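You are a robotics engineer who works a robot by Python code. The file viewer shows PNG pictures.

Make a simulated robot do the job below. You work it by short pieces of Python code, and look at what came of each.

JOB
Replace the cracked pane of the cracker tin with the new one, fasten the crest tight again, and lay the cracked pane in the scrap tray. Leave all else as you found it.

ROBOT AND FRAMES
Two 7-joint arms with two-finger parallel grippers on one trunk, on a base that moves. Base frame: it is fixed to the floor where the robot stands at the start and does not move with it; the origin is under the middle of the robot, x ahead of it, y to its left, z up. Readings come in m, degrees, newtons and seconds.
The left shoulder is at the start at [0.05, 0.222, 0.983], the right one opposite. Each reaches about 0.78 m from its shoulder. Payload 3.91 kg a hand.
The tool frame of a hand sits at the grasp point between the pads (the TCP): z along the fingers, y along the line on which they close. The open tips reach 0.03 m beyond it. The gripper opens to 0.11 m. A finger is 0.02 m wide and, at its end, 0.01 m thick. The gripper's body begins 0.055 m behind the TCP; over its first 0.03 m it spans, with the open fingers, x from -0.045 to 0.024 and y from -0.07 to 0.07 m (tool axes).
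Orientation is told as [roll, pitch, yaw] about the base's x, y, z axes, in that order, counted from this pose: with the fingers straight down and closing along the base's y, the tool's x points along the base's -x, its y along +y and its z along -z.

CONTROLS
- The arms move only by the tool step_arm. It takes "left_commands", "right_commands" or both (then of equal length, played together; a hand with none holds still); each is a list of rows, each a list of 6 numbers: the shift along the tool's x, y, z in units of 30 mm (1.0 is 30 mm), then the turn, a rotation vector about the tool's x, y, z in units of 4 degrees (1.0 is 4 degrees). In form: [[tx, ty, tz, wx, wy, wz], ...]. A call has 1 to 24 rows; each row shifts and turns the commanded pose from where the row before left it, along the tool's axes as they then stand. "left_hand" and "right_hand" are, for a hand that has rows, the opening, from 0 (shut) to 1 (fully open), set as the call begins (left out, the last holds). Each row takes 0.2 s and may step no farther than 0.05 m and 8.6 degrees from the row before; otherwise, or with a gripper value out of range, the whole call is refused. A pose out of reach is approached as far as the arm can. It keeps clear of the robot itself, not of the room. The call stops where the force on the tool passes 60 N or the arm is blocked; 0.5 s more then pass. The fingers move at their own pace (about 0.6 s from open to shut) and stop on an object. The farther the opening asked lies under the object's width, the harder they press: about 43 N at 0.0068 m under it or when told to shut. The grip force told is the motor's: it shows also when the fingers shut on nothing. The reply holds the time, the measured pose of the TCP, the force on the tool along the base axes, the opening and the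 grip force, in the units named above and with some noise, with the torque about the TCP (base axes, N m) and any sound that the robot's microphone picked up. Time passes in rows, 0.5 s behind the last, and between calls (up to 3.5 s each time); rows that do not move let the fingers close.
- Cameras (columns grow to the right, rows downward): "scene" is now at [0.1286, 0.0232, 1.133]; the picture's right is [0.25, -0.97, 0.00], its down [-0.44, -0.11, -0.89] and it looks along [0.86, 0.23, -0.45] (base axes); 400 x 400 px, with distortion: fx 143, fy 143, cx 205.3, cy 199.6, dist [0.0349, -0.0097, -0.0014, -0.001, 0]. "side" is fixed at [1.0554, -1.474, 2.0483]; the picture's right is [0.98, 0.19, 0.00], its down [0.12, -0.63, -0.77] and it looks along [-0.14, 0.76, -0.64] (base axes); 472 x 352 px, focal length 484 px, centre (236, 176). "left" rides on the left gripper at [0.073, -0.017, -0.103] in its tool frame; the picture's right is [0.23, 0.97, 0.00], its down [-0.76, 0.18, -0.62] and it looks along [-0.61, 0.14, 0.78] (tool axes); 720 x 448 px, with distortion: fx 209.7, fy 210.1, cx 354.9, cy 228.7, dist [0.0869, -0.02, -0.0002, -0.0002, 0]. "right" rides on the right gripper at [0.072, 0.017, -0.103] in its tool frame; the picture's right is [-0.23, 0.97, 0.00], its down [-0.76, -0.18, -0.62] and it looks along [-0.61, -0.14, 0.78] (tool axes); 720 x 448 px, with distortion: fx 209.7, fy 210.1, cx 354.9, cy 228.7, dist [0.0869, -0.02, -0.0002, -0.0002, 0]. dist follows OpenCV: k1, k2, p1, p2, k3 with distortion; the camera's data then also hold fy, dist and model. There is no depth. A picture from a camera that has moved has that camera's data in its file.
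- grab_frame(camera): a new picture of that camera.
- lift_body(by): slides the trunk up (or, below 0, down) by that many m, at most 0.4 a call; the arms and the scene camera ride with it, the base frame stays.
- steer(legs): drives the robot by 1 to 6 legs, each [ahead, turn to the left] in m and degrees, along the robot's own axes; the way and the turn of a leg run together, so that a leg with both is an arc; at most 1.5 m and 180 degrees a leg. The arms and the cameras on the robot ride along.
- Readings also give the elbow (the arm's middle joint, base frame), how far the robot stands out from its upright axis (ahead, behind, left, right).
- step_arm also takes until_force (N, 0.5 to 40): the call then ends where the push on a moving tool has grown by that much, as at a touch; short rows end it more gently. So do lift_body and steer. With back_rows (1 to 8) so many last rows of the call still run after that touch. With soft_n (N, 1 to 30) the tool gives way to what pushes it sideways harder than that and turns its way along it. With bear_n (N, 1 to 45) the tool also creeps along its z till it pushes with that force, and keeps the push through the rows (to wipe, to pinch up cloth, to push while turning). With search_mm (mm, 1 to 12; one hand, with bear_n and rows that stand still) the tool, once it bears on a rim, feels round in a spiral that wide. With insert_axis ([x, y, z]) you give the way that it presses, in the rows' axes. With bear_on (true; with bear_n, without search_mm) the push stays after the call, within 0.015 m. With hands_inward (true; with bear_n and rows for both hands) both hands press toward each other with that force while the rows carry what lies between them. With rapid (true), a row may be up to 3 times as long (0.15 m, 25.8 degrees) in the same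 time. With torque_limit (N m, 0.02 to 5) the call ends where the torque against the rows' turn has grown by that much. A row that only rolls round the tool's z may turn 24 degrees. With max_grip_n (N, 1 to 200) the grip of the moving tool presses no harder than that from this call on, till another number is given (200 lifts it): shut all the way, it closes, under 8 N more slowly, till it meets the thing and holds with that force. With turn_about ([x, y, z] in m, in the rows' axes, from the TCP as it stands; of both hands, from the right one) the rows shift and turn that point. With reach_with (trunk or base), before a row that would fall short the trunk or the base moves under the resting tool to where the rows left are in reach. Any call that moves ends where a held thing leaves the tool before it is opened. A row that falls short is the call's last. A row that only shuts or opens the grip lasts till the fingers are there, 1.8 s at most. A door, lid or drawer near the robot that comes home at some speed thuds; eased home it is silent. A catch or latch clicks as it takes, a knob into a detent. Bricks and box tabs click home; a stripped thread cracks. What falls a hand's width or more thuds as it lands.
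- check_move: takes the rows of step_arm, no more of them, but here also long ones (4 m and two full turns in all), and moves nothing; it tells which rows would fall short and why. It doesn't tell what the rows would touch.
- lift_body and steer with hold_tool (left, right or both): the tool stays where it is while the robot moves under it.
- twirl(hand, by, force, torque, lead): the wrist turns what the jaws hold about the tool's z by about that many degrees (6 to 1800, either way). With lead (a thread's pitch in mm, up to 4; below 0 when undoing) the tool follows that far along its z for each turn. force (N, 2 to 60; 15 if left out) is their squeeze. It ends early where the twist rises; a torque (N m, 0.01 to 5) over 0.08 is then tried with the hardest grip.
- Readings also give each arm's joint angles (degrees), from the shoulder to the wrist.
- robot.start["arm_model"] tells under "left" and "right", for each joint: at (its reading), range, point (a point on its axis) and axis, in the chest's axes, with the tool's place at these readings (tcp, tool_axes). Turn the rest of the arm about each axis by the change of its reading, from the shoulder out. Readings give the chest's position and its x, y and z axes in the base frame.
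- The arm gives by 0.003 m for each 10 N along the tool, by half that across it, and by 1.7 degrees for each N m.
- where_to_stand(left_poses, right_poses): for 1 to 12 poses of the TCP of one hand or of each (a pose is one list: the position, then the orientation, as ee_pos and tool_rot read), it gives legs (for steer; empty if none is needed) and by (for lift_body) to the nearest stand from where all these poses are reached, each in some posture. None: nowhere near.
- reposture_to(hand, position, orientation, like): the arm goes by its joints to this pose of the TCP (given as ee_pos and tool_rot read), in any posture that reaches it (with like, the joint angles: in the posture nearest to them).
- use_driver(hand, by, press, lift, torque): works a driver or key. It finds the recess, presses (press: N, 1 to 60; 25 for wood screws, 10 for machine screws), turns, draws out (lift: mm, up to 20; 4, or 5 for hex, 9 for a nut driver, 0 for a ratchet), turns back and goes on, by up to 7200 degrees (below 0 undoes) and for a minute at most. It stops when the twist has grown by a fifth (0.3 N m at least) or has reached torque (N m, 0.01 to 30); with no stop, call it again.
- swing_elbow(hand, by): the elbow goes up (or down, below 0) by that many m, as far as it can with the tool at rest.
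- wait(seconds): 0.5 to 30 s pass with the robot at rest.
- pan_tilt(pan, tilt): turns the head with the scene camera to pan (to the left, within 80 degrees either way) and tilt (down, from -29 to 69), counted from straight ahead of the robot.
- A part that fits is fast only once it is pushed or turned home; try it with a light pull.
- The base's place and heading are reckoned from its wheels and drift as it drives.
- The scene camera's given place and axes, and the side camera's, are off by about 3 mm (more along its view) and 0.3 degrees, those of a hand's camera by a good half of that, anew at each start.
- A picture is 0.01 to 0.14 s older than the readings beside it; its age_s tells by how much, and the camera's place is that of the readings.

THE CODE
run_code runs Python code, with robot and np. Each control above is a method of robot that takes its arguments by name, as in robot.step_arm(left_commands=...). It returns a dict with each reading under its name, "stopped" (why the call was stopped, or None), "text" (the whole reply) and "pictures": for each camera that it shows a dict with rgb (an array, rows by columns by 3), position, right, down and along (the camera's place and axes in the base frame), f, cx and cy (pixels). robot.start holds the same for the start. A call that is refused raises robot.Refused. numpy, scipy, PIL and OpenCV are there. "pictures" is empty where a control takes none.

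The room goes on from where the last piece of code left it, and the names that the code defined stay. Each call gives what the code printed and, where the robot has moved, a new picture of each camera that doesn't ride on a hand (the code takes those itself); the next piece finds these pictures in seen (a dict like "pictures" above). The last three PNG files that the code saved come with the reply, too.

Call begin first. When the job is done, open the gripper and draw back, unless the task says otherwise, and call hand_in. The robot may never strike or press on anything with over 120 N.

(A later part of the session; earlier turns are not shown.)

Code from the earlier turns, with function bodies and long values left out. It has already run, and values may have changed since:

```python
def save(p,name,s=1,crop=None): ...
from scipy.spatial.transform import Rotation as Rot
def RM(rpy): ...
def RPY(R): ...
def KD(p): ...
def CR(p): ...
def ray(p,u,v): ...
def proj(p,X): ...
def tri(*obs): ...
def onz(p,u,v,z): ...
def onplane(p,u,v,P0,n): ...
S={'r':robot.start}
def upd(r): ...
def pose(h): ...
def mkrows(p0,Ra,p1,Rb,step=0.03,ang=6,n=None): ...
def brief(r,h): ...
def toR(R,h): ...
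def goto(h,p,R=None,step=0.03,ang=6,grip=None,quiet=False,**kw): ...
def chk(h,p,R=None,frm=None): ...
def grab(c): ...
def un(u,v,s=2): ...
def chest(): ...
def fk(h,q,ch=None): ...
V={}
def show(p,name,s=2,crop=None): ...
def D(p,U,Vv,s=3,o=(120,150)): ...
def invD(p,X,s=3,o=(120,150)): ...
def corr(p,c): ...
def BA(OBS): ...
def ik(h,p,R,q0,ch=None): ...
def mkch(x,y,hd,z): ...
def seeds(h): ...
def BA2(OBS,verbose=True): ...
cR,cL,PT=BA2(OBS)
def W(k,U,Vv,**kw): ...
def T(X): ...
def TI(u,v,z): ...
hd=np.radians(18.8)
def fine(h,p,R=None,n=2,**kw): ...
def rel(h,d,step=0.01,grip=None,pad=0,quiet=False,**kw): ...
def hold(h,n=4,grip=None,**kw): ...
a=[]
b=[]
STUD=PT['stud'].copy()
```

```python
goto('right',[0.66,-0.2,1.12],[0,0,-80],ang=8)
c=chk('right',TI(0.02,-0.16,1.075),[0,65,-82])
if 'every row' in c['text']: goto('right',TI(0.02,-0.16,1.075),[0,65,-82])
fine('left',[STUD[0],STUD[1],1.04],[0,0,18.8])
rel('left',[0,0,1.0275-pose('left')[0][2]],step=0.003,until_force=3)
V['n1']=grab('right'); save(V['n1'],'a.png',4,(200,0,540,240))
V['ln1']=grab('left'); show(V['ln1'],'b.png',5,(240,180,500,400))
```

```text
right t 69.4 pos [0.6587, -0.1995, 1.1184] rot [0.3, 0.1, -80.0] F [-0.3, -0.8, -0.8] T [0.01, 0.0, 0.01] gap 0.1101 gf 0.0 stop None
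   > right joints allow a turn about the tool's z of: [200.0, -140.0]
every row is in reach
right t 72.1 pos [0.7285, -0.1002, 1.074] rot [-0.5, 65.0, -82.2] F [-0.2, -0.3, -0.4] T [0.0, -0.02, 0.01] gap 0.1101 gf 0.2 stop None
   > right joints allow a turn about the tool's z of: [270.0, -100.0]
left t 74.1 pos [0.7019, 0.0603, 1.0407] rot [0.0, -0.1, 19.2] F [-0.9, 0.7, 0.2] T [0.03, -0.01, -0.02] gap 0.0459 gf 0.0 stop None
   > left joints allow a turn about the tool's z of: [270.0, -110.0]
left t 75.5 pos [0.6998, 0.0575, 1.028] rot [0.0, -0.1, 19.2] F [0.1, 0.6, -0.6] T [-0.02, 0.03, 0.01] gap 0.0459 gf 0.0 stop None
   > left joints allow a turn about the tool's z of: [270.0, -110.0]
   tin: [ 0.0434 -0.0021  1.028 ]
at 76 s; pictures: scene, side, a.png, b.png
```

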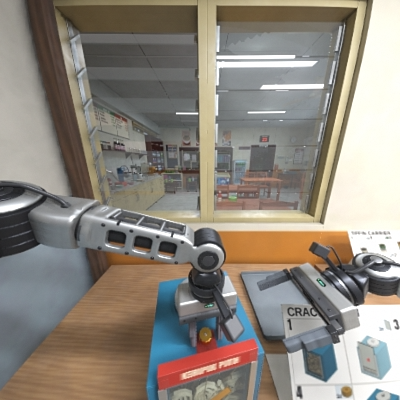

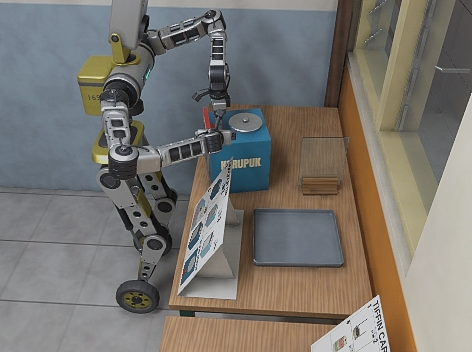

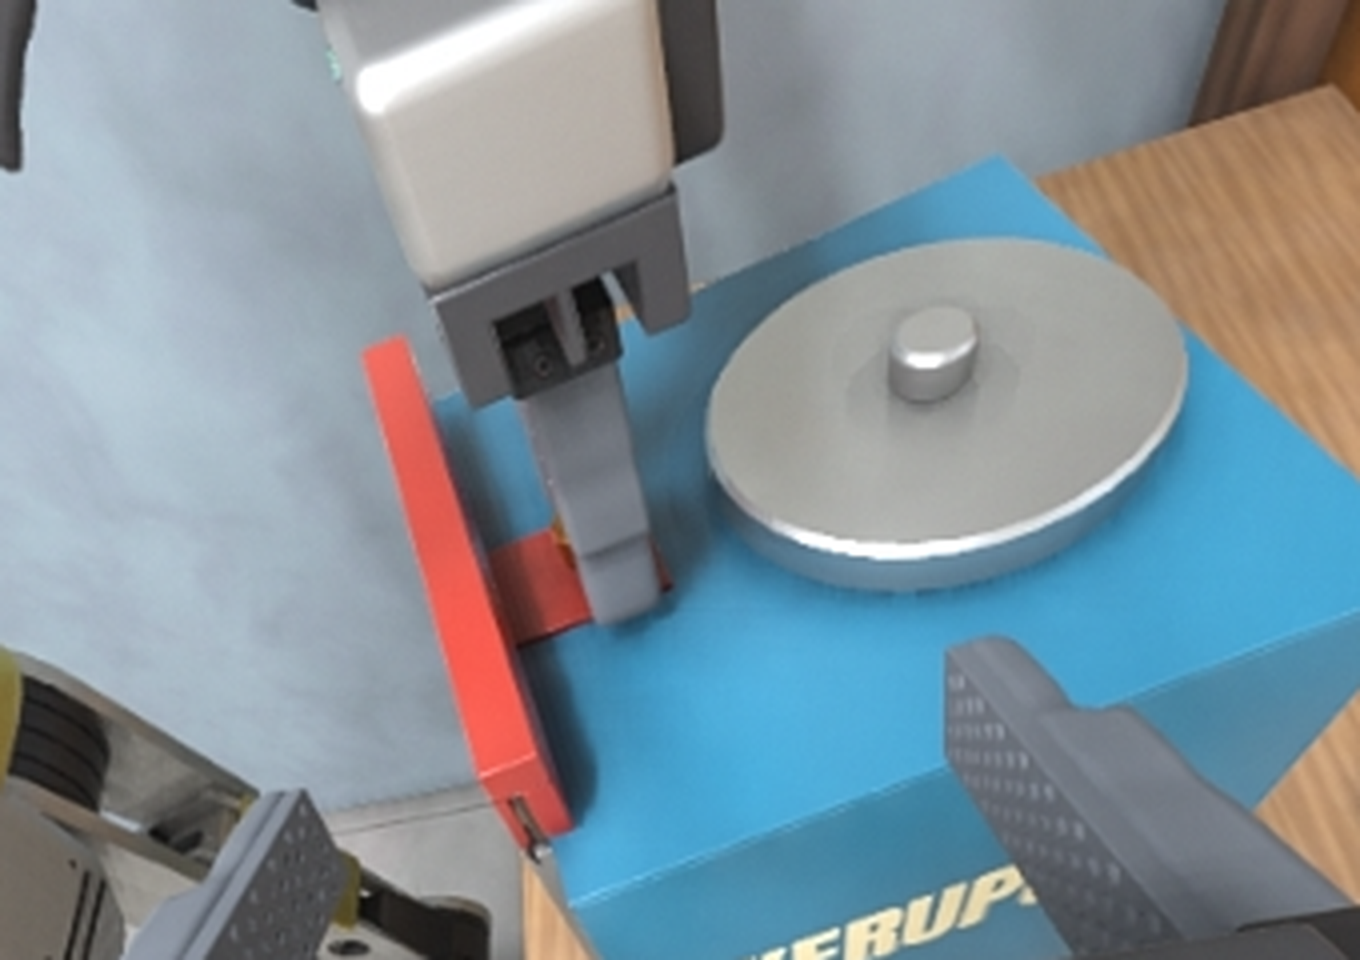

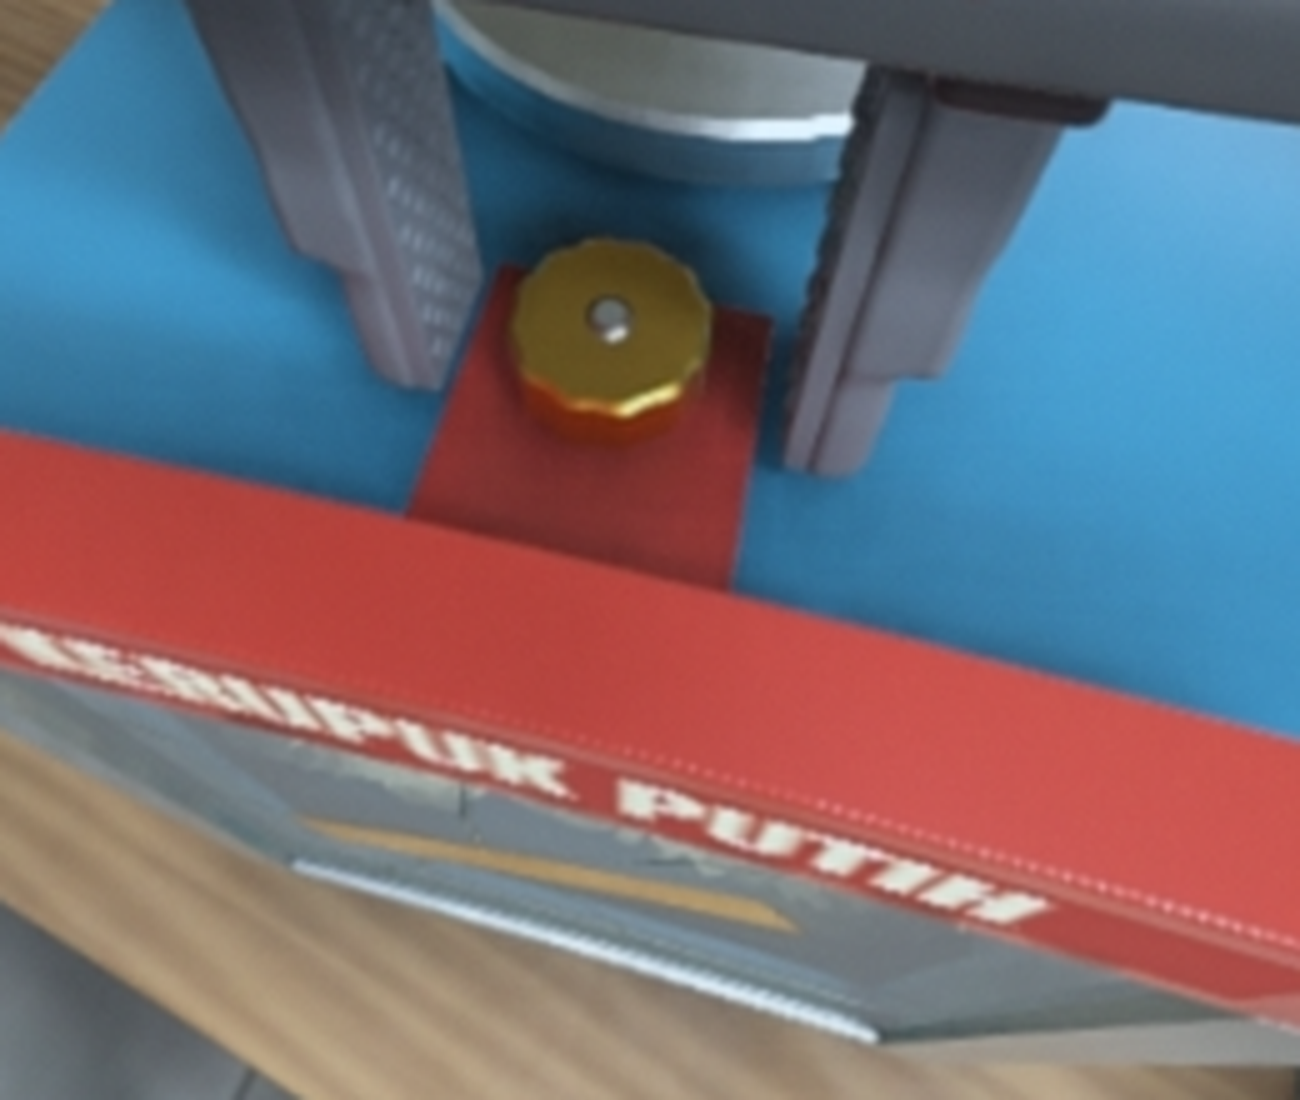

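```python
print(T(onz(*W('ln1',609,313,s=5,o=(240,180)),1.0105)))
def settle(h,p,R=None,tol=0.0005,atol=0.25,n=6,gain=0.7,**kw):
    p=np.array(p,float); Rb=toR(R,h)
    for i in range(n):
        p0,Ra=pose(h); e=p-p0; rv=Rot.from_matrix(Ra.T@Rb).as_rotvec()
        if np.linalg.norm(e)<tol and np.degrees(np.linalg.norm(rv))<atol: break
        rows=mkrows(p0,Ra,p0+gain*e,Ra@Rot.from_rotvec(rv*gain).as_matrix(),0.003,1)+[[0]*6]
        r=upd(robot.step_arm(**{h+'_commands':rows[:24]},**kw))
        print('   settle',(pose(h)[0]-p).round(4)*1000,r[h+'_tool_rot'])
        if r['stopped']: print(r['stopped']); break
    return S['r']
settle('left',[STUD[0],STUD[1],1.0275],[0,0,18.8])
hold('left',8,grip=0,max_grip_n=10)
```

```text
[0.0445 0.0015 1.0105]
   settle [0.4 1.6 0. ] [0.0, 0.1, 18.6]
   settle [ 0.8 -0.4 -0.2] [0.0, 0.1, 18.6]
   settle [ 0.8 -0.5 -0.3] [0.0, 0.1, 19.2]
   settle [-1.3 -0.4  0.2] [0.0, 0.0, 18.7]
   settle [ 0.7  0.9 -0.1] [0.0, 0.0, 18.7]
   settle [-0.7 -0.6 -0.2] [0.0, 0.0, 18.7]
left t 81.7 pos [0.7003, 0.0608, 1.0277] rot [0.3, 0.0, 18.7] F [-0.6, 2.3, -0.5] T [-0.02, -0.01, -0.04] gap 0.0276 gf 9.3 stop None
   > left joints allow a turn about the tool's z of: [270.0, -110.0]
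at 82 s; pictures: scene, side
```

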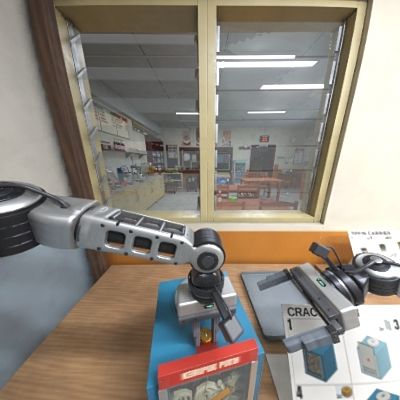

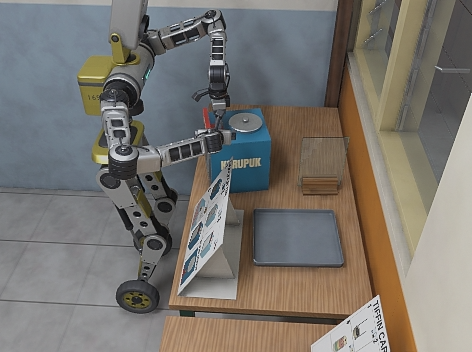

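```python
hold('left',6,grip=0,max_grip_n=40)
for i in range(4):
    r=upd(robot.step_arm(left_commands=[[0,0,0,0,0,-0.5]]*2+[[0]*6]*2)); brief(r,'left')
V['n2']=grab('right'); save(V['n2'],'a.png',4,(200,0,540,240))
V['ln2']=grab('left'); show(V['ln2'],'b.png',5,(240,180,500,400))
```

```text
left t 83.0 pos [0.7003, 0.0608, 1.0277] rot [0.3, 0.0, 18.7] F [-0.8, 2.4, 0.3] T [-0.06, -0.02, -0.02] gap 0.0268 gf 41.8 stop None
   > left joints allow a turn about the tool's z of: [270.0, -110.0]
left t 84.1 pos [0.7004, 0.0607, 1.0277] rot [0.2, 0.1, 22.9] F [-2.4, 1.3, 0.3] T [-0.02, 0.01, -0.04] gap 0.0268 gf 41.5 stop None
   > left joints allow a turn about the tool's z of: [270.0, -100.0]
left t 84.9 pos [0.7004, 0.0606, 1.0277] rot [0.2, 0.1, 26.8] F [-2.8, -1.3, -0.1] T [0.03, 0.0, -0.05] gap 0.0268 gf 41.8 stop None
   > left joints allow a turn about the tool's z of: [280.0, -100.0]
left t 85.8 pos [0.7005, 0.0605, 1.0277] rot [0.2, 0.1, 30.8] F [-0.3, 2.8, 0.5] T [-0.02, 0.01, -0.04] gap 0.0268 gf 41.7 stop None
   > left joints allow a turn about the tool's z of: [280.0, -100.0]
left t 86.7 pos [0.7005, 0.0604, 1.0277] rot [0.1, 0.1, 34.9] F [0.2, 0.6, -0.1] T [0.03, 0.01, -0.04] gap 0.0268 gf 41.8 stop None
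   > left joints allow a turn about the tool's z of: [280.0, -90.0]
at 87 s; pictures: scene, side, a.png, b.png
```

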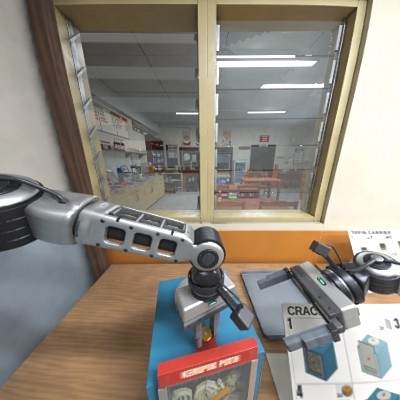

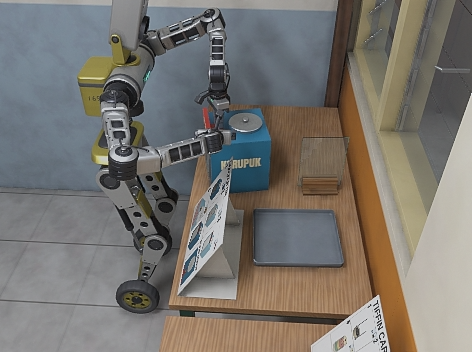

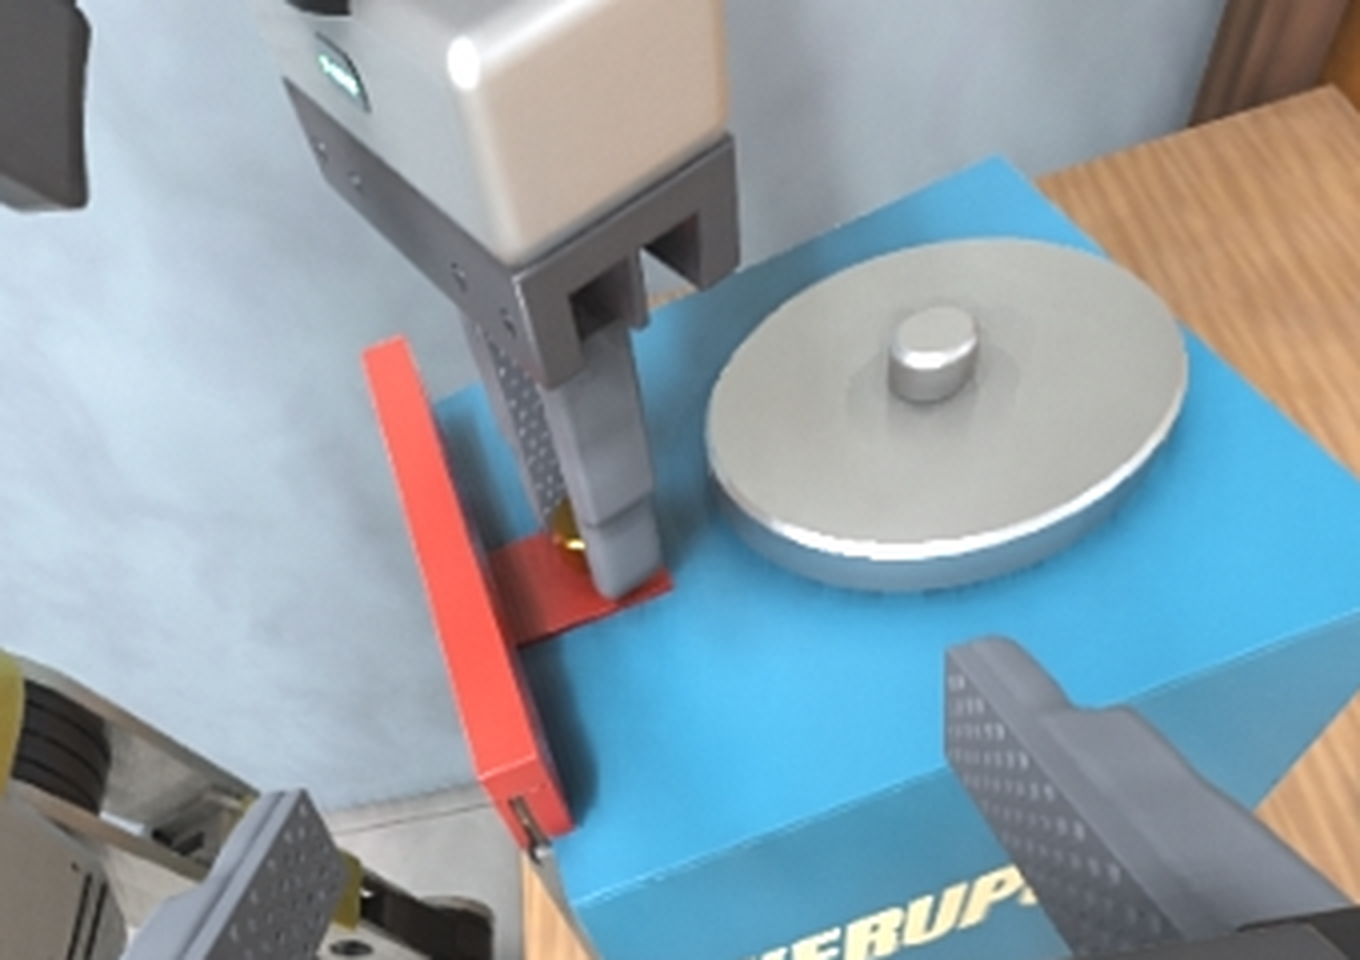

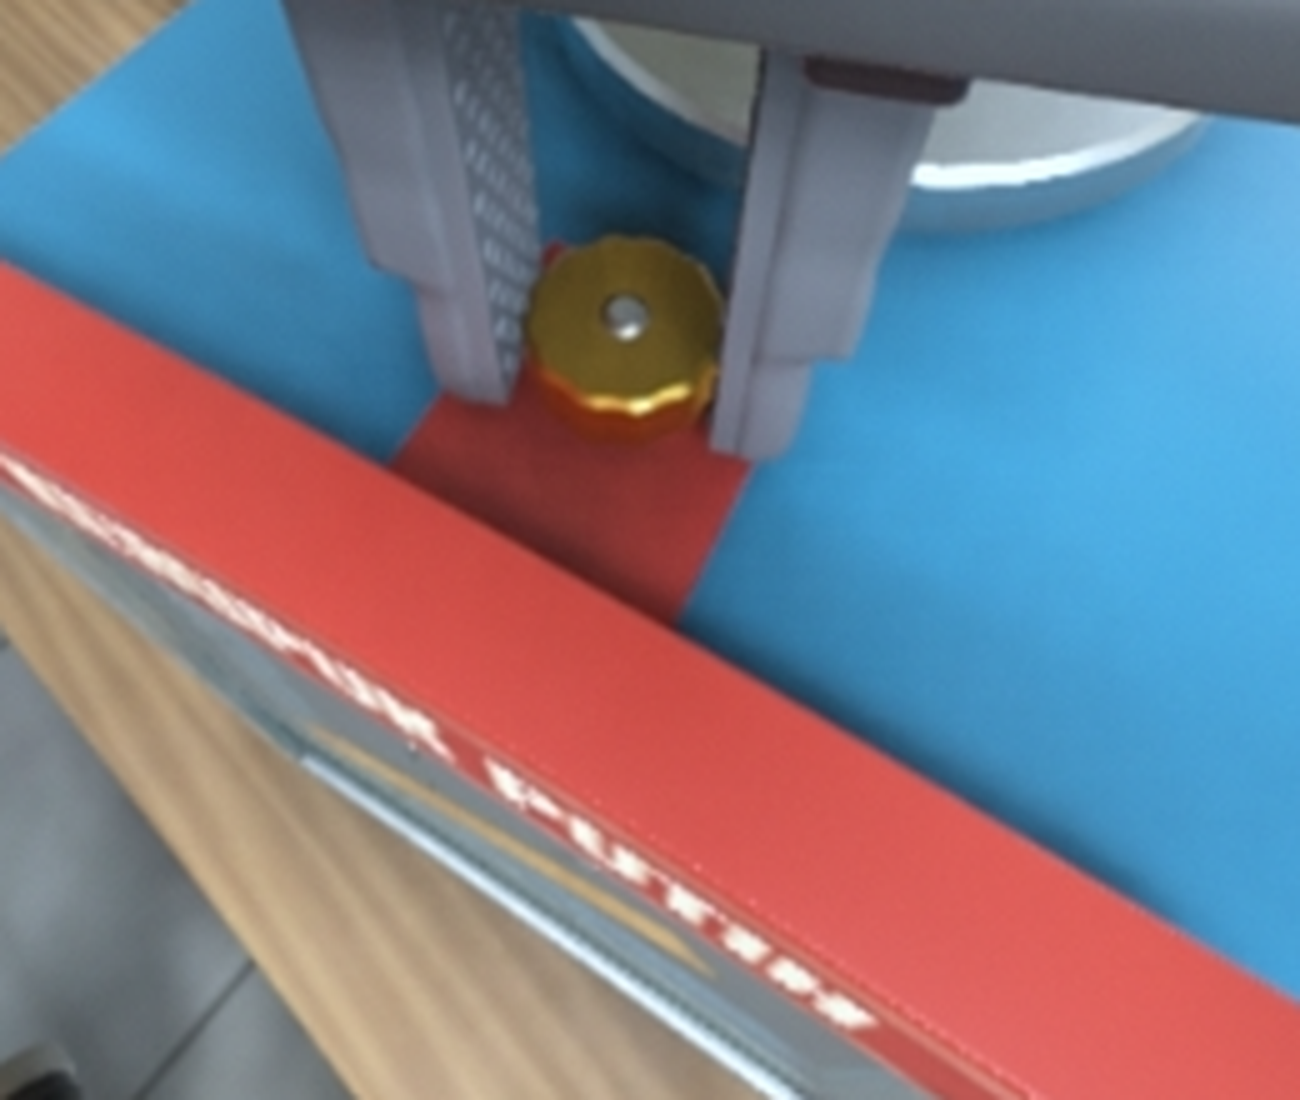

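```python
r=upd(robot.twirl(hand='left',by=-360,force=15,lead=-1.0)); brief(r,'left'); print(r['left_joint angles'])
V['n3']=grab('right'); save(V['n3'],'a.png',4,(200,0,540,240))
V['ln3']=grab('left'); show(V['ln3'],'b.png',5,(240,180,500,400))
```

```text
left t 116.8 pos [0.7015, 0.0613, 1.0283] rot [0.3, 0.2, 21.5] F [0.0, -0.3, 0.4] T [-0.03, 0.02, 0.01] gap 0.0421 gf 0.0 stop None
   > fingers rolled: -360.0
   > strokes: 3
[92.5, 15.7, -89.3, 103.6, 92.9, -91.0, 102.7]
at 117 s; pictures: scene, side, a.png, b.png
```

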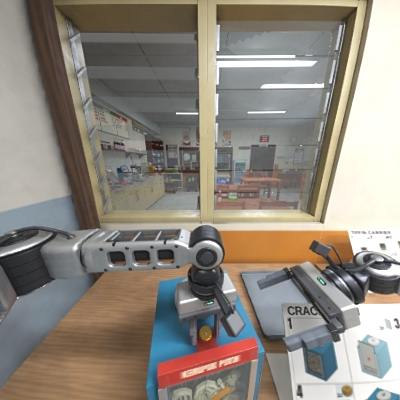

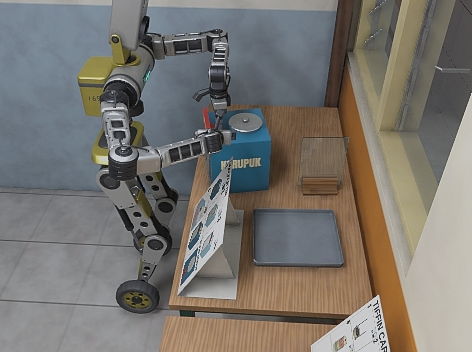

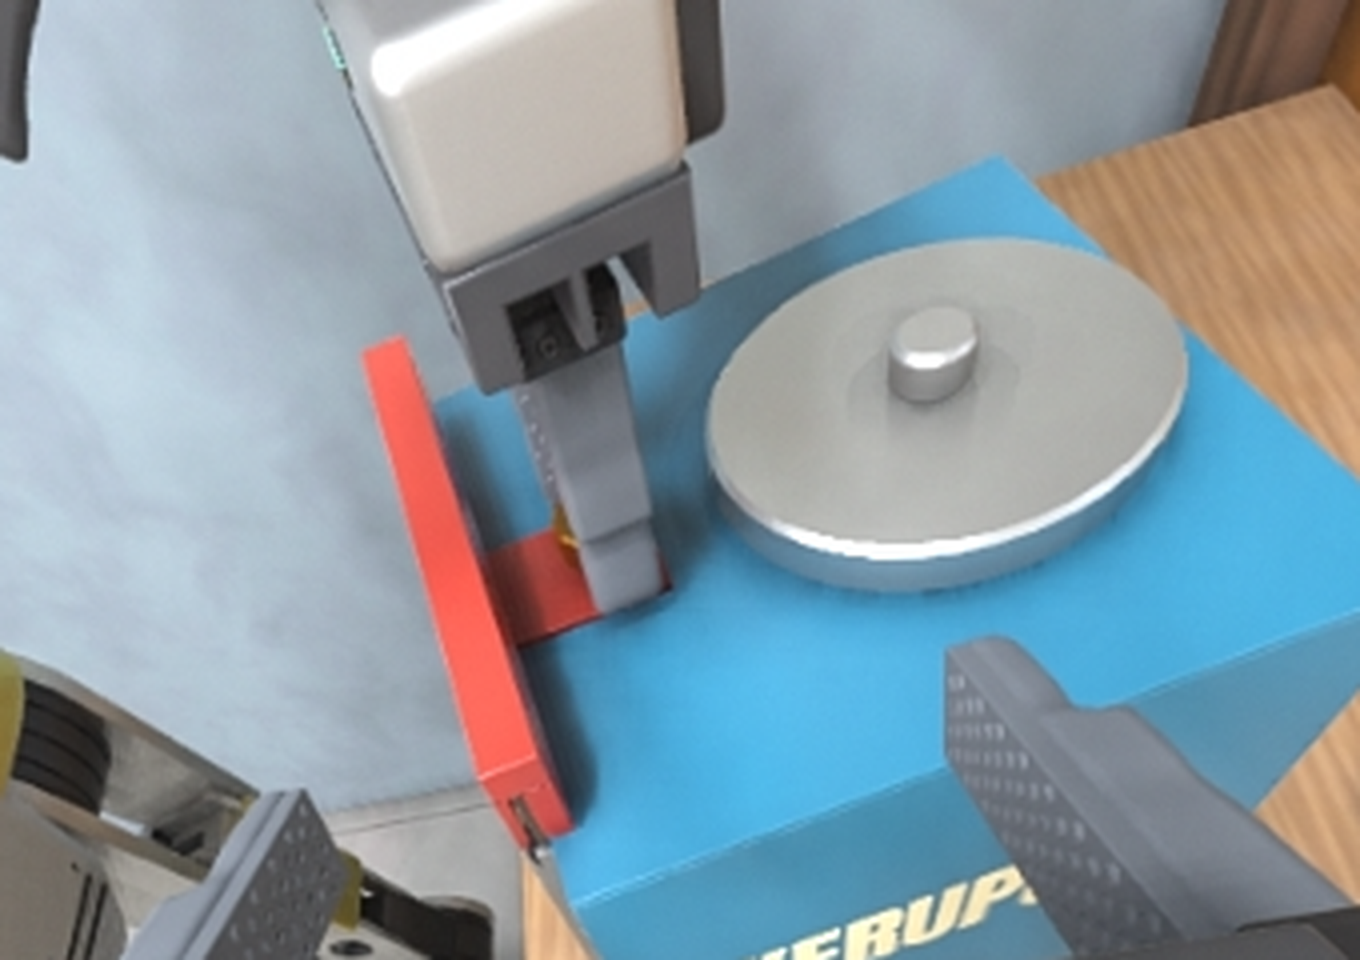

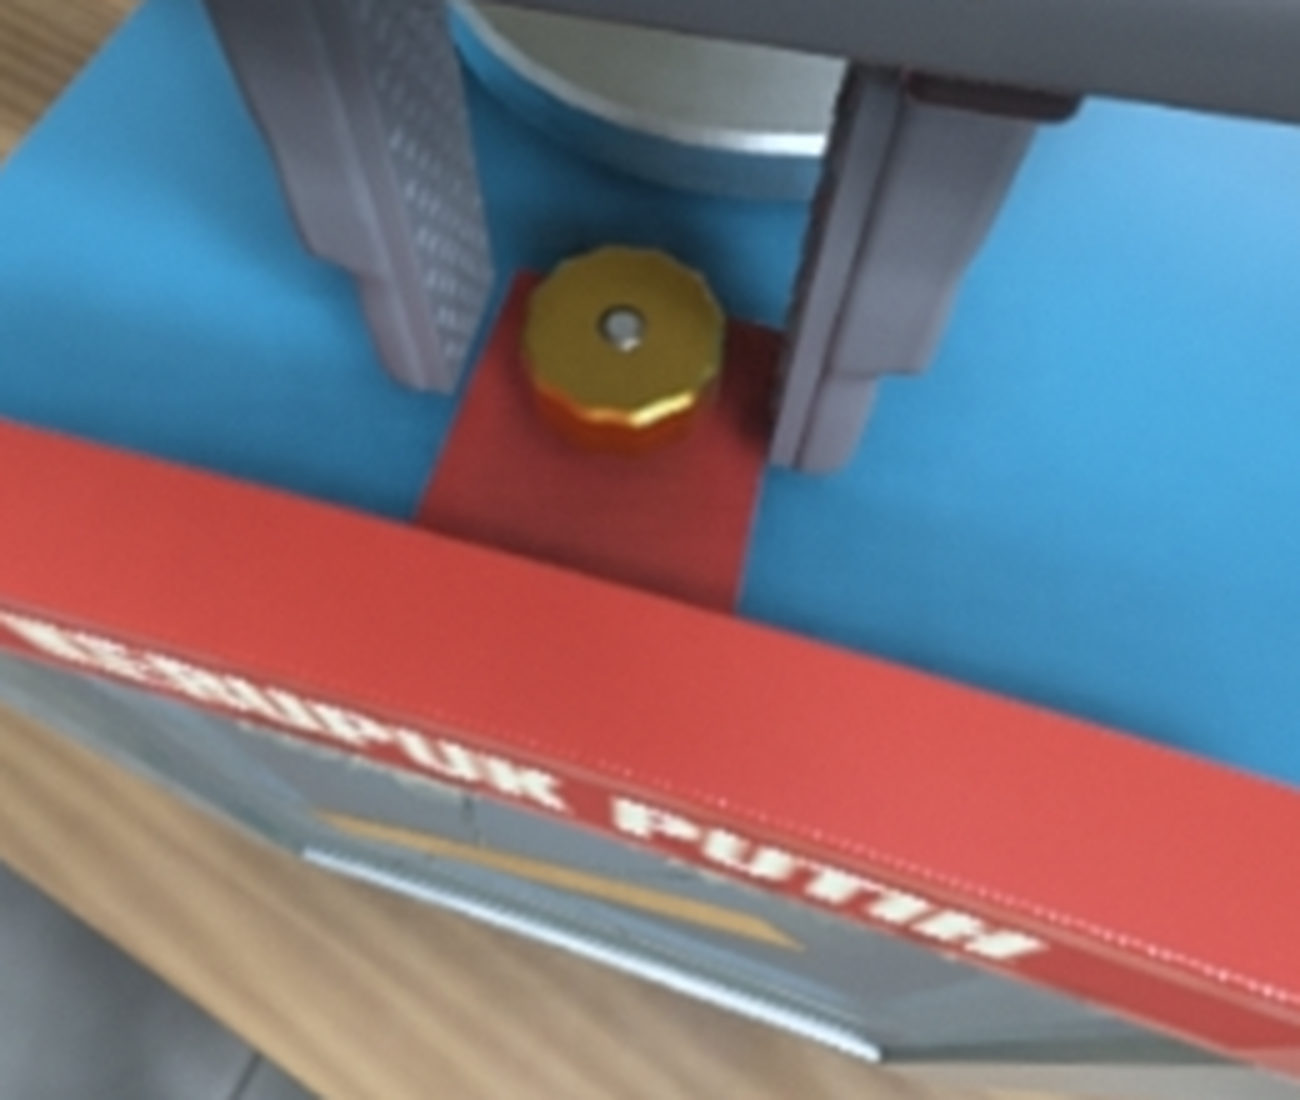

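```python
import time
t0=time.time()
r=upd(robot.twirl(hand='left',by=-1080,force=15,lead=-1.0)); brief(r,'left'); print(time.time()-t0)
V['n4']=grab('right'); save(V['n4'],'a.png',4,(200,0,540,240))
V['ln4']=grab('left'); show(V['ln4'],'b.png',5,(240,180,500,400))
```

```text
left t 184.4 pos [0.7013, 0.0605, 1.0326] rot [0.4, 0.6, 71.4] F [-0.2, 0.3, -0.8] T [0.02, 0.02, 0.0] gap 0.0421 gf 0.0 stop None
   > fingers rolled: -950.0
   > strokes: 6
46.5978467464447
at 184 s; pictures: scene, side, a.png, b.png
```

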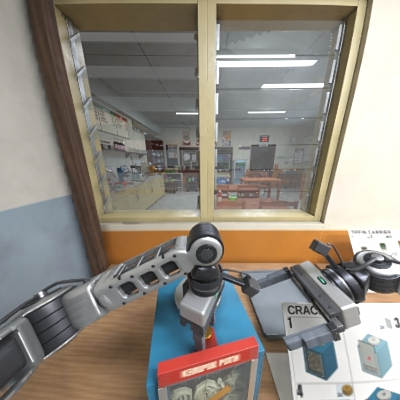

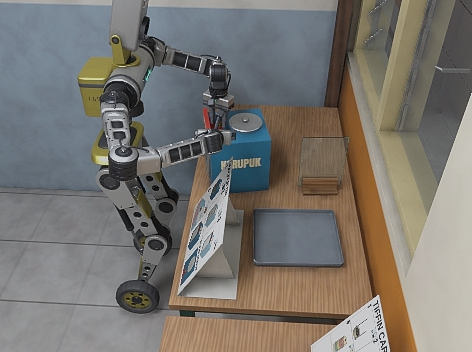

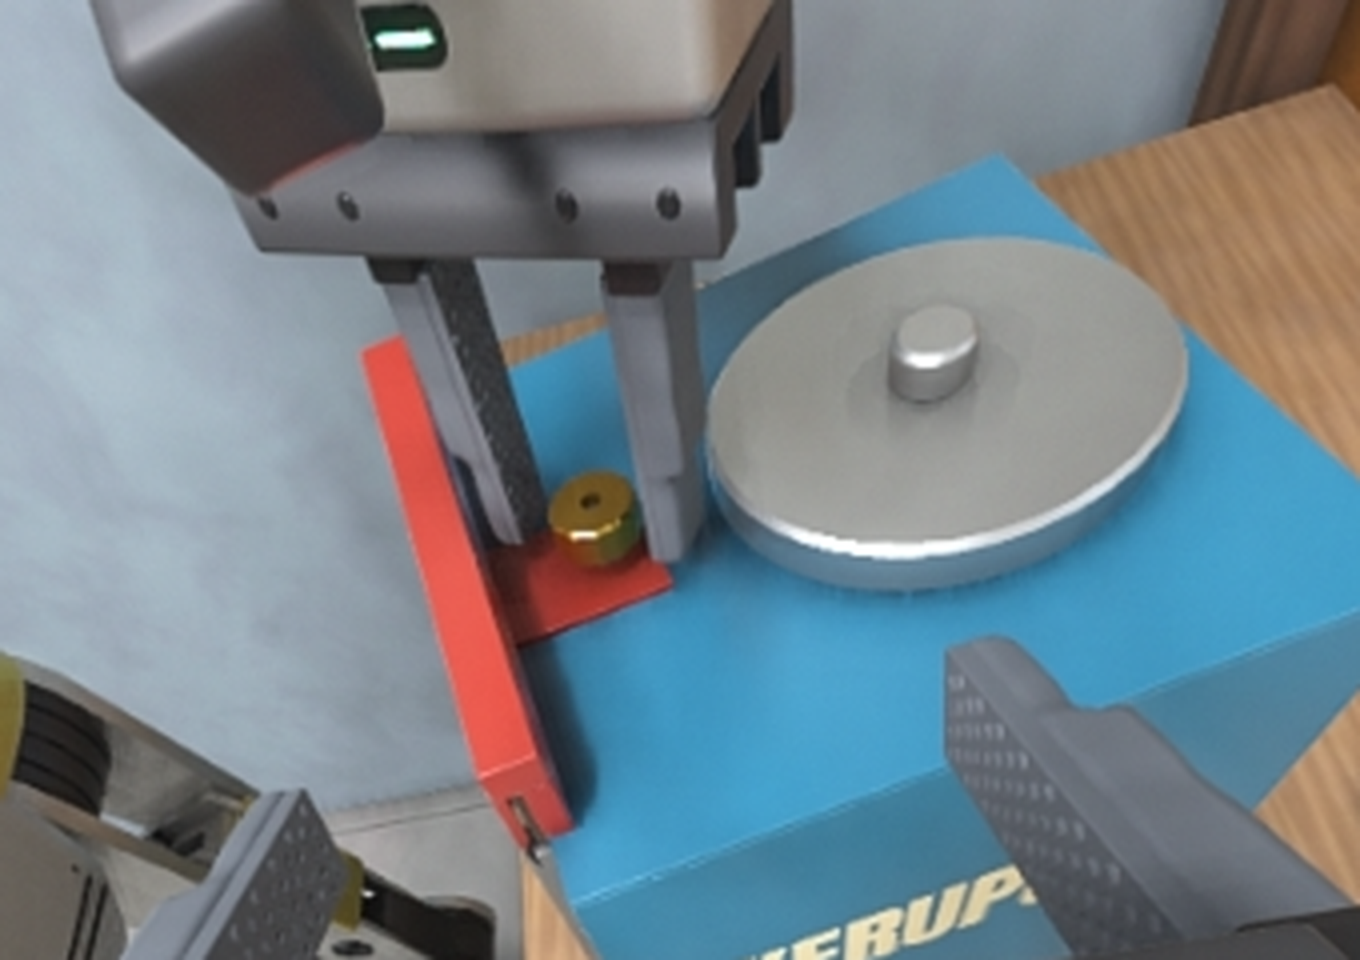

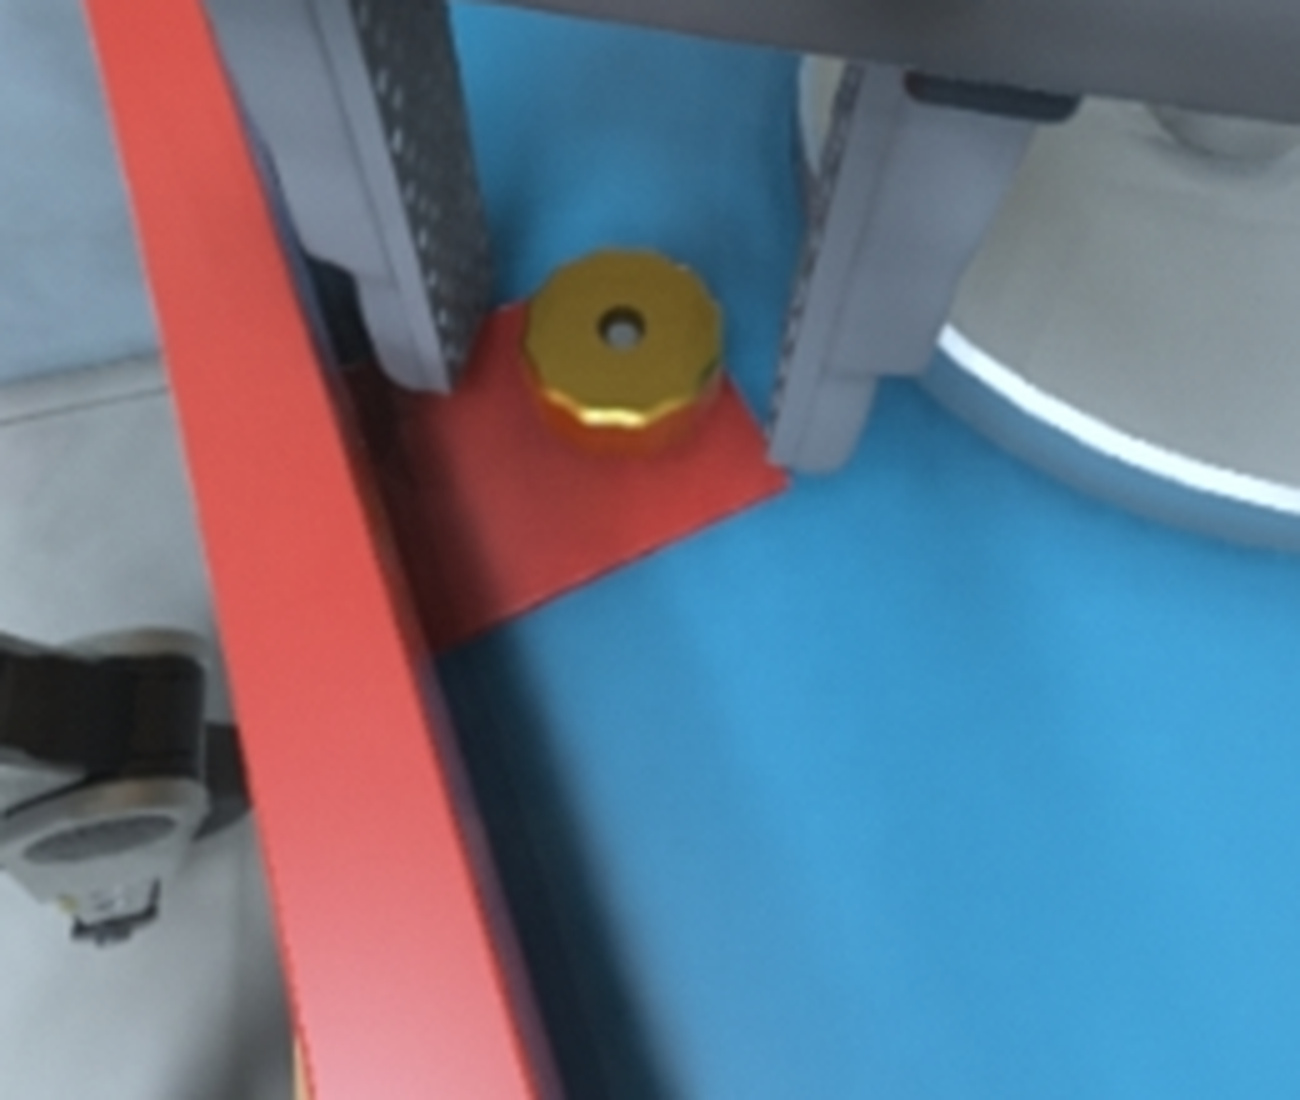

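```python
print(S['r']['left_elbow'],S['r']['left_joint angles'])
r=upd(robot.twirl(hand='left',by=-900,force=15,lead=-1.0)); brief(r,'left');print(S['r']['left_elbow'],S['r']['left_joint angles'])
V['n5']=grab('right'); save(V['n5'],'a.png',4,(200,0,540,240))
V['ln5']=grab('left'); show(V['ln5'],'b.png',5,(240,180,500,400))
```

```text
[0.6291, 0.3125, 1.102] [69.3, 10.3, -63.7, 103.5, 74.4, -115.2, 149.7]
left t 245.7 pos [0.7005, 0.0601, 1.0327] rot [-0.5, -0.5, -60.0] F [1.1, -0.8, 0.2] T [0.01, -0.01, 0.0] gap 0.0416 gf 0.1 stop None
   > fingers rolled: -468.0
   > strokes: 7
[0.6352, 0.3301, 1.1365] [77.8, 13.4, -71.5, 103.8, 82.1, -107.2, 20.6]
at 246 s; pictures: scene, side, a.png, b.png
```

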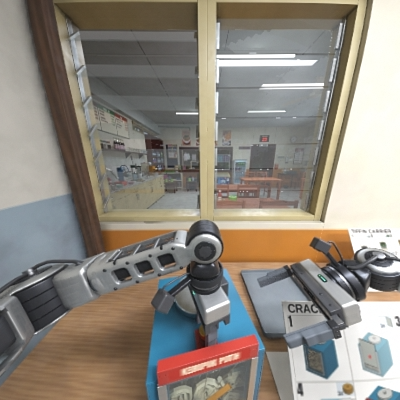

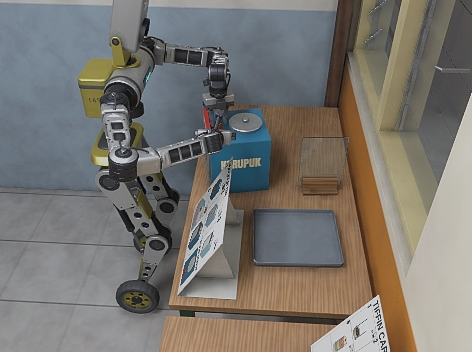

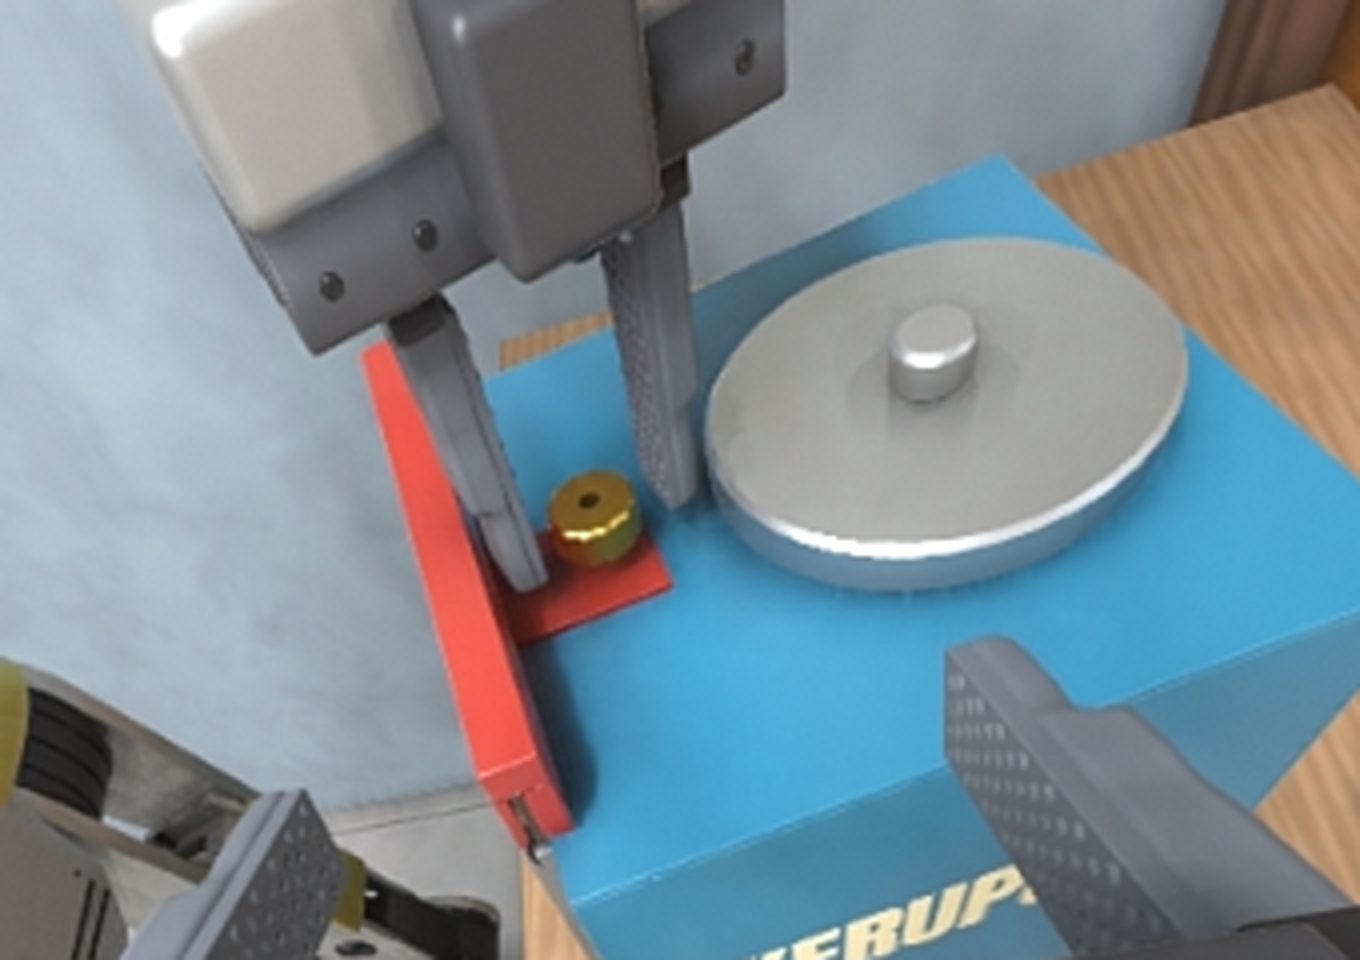

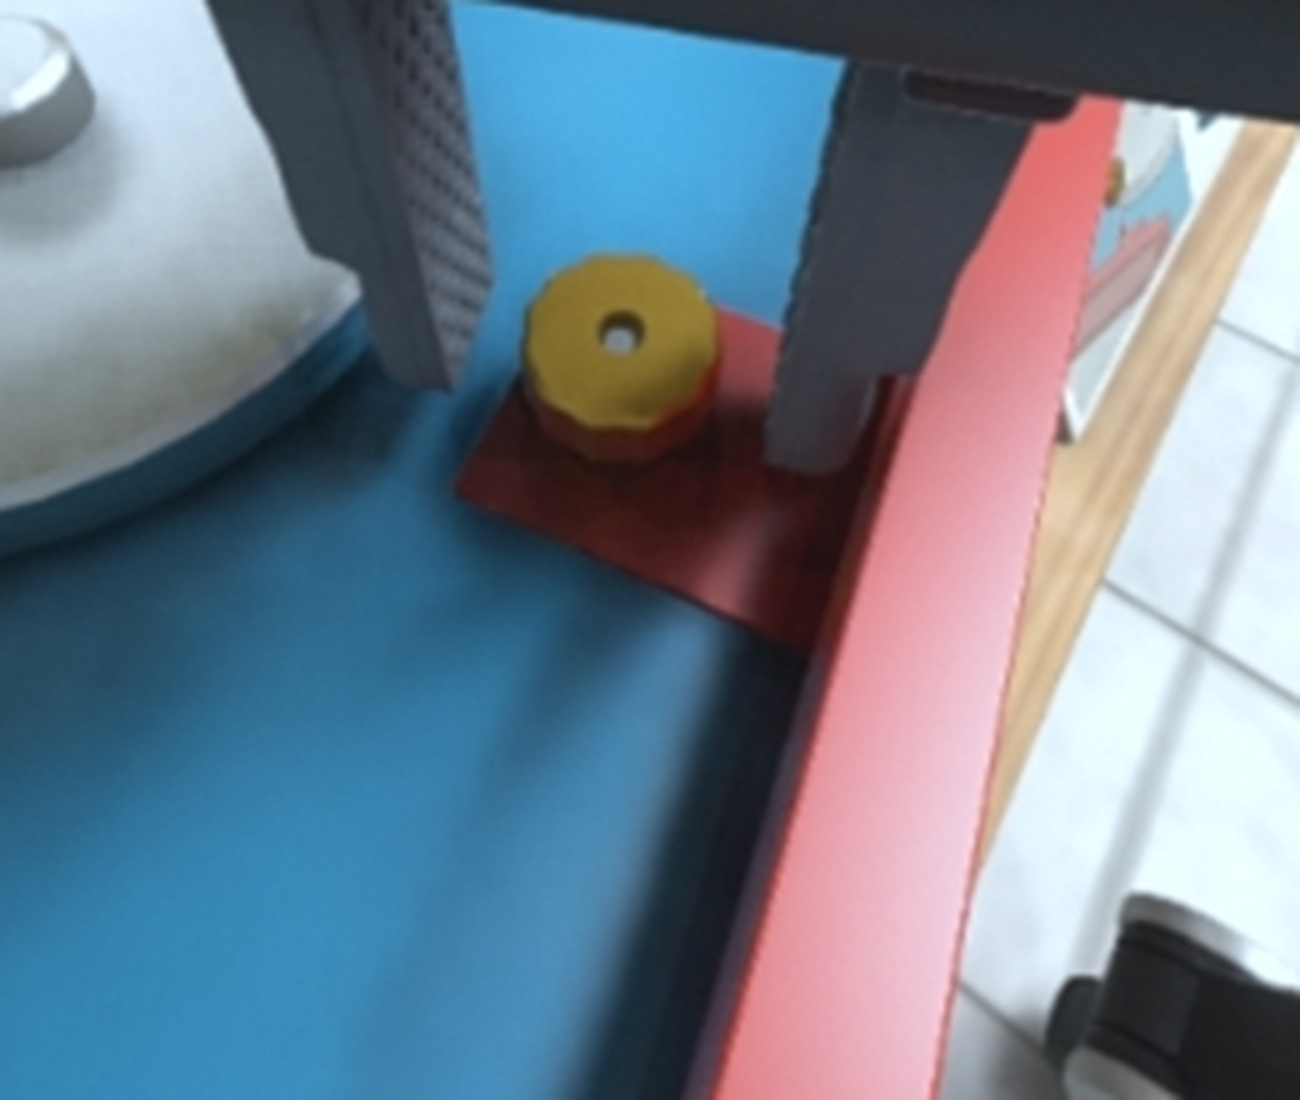

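```python
print(S['r']['chest position'],S['r']['trunk travel left (down, up)'])
hold('left',3,grip=0.033/0.11)
p0=pose('left')[0]
goto('left',[0.7003,0.0604,1.0315],[0,0,-20],ang=5)
hold('left',8,grip=0,max_grip_n=20)
rel('left',[0,0,0.006],step=0.0005,until_force=3)
V['n6']=grab('right'); save(V['n6'],'a.png',4,(200,0,540,240))
V['ln6']=grab('left'); show(V['ln6'],'b.png',5,(240,180,500,400))
```

```text
[0.3314, 0.0192, 1.1934] [-0.438, 0.044]
left t 246.7 pos [0.7005, 0.0601, 1.0328] rot [-0.5, -0.5, -60.0] F [-0.4, -0.2, -0.3] T [-0.05, 0.03, -0.01] gap 0.0327 gf 0.0 stop None
   > left joints allow a turn about the tool's z of: [190.0, -150.0]
left t 248.9 pos [0.701, 0.0605, 1.0322] rot [0.1, 0.0, -19.9] F [0.7, 0.0, -1.1] T [0.0, -0.01, -0.02] gap 0.0327 gf 0.1 stop None
   > left joints allow a turn about the tool's z of: [230.0, -110.0]
left t 251.1 pos [0.701, 0.0606, 1.0323] rot [0.1, 0.0, -19.8] F [1.0, 0.5, 0.7] T [-0.03, 0.03, 0.0] gap 0.0272 gf 17.3 stop None
   > left joints allow a turn about the tool's z of: [230.0, -110.0]
left t 253.9 pos [0.7003, 0.0599, 1.0388] rot [0.1, 0.0, -19.8] F [-0.6, 0.2, -0.5] T [-0.03, 0.0, 0.03] gap 0.0272 gf 16.9 stop None
   > left joints allow a turn about the tool's z of: [230.0, -110.0]
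   tin: [ 0.0446 -0.      1.0388]
at 254 s; pictures: scene, side, a.png, b.png
```

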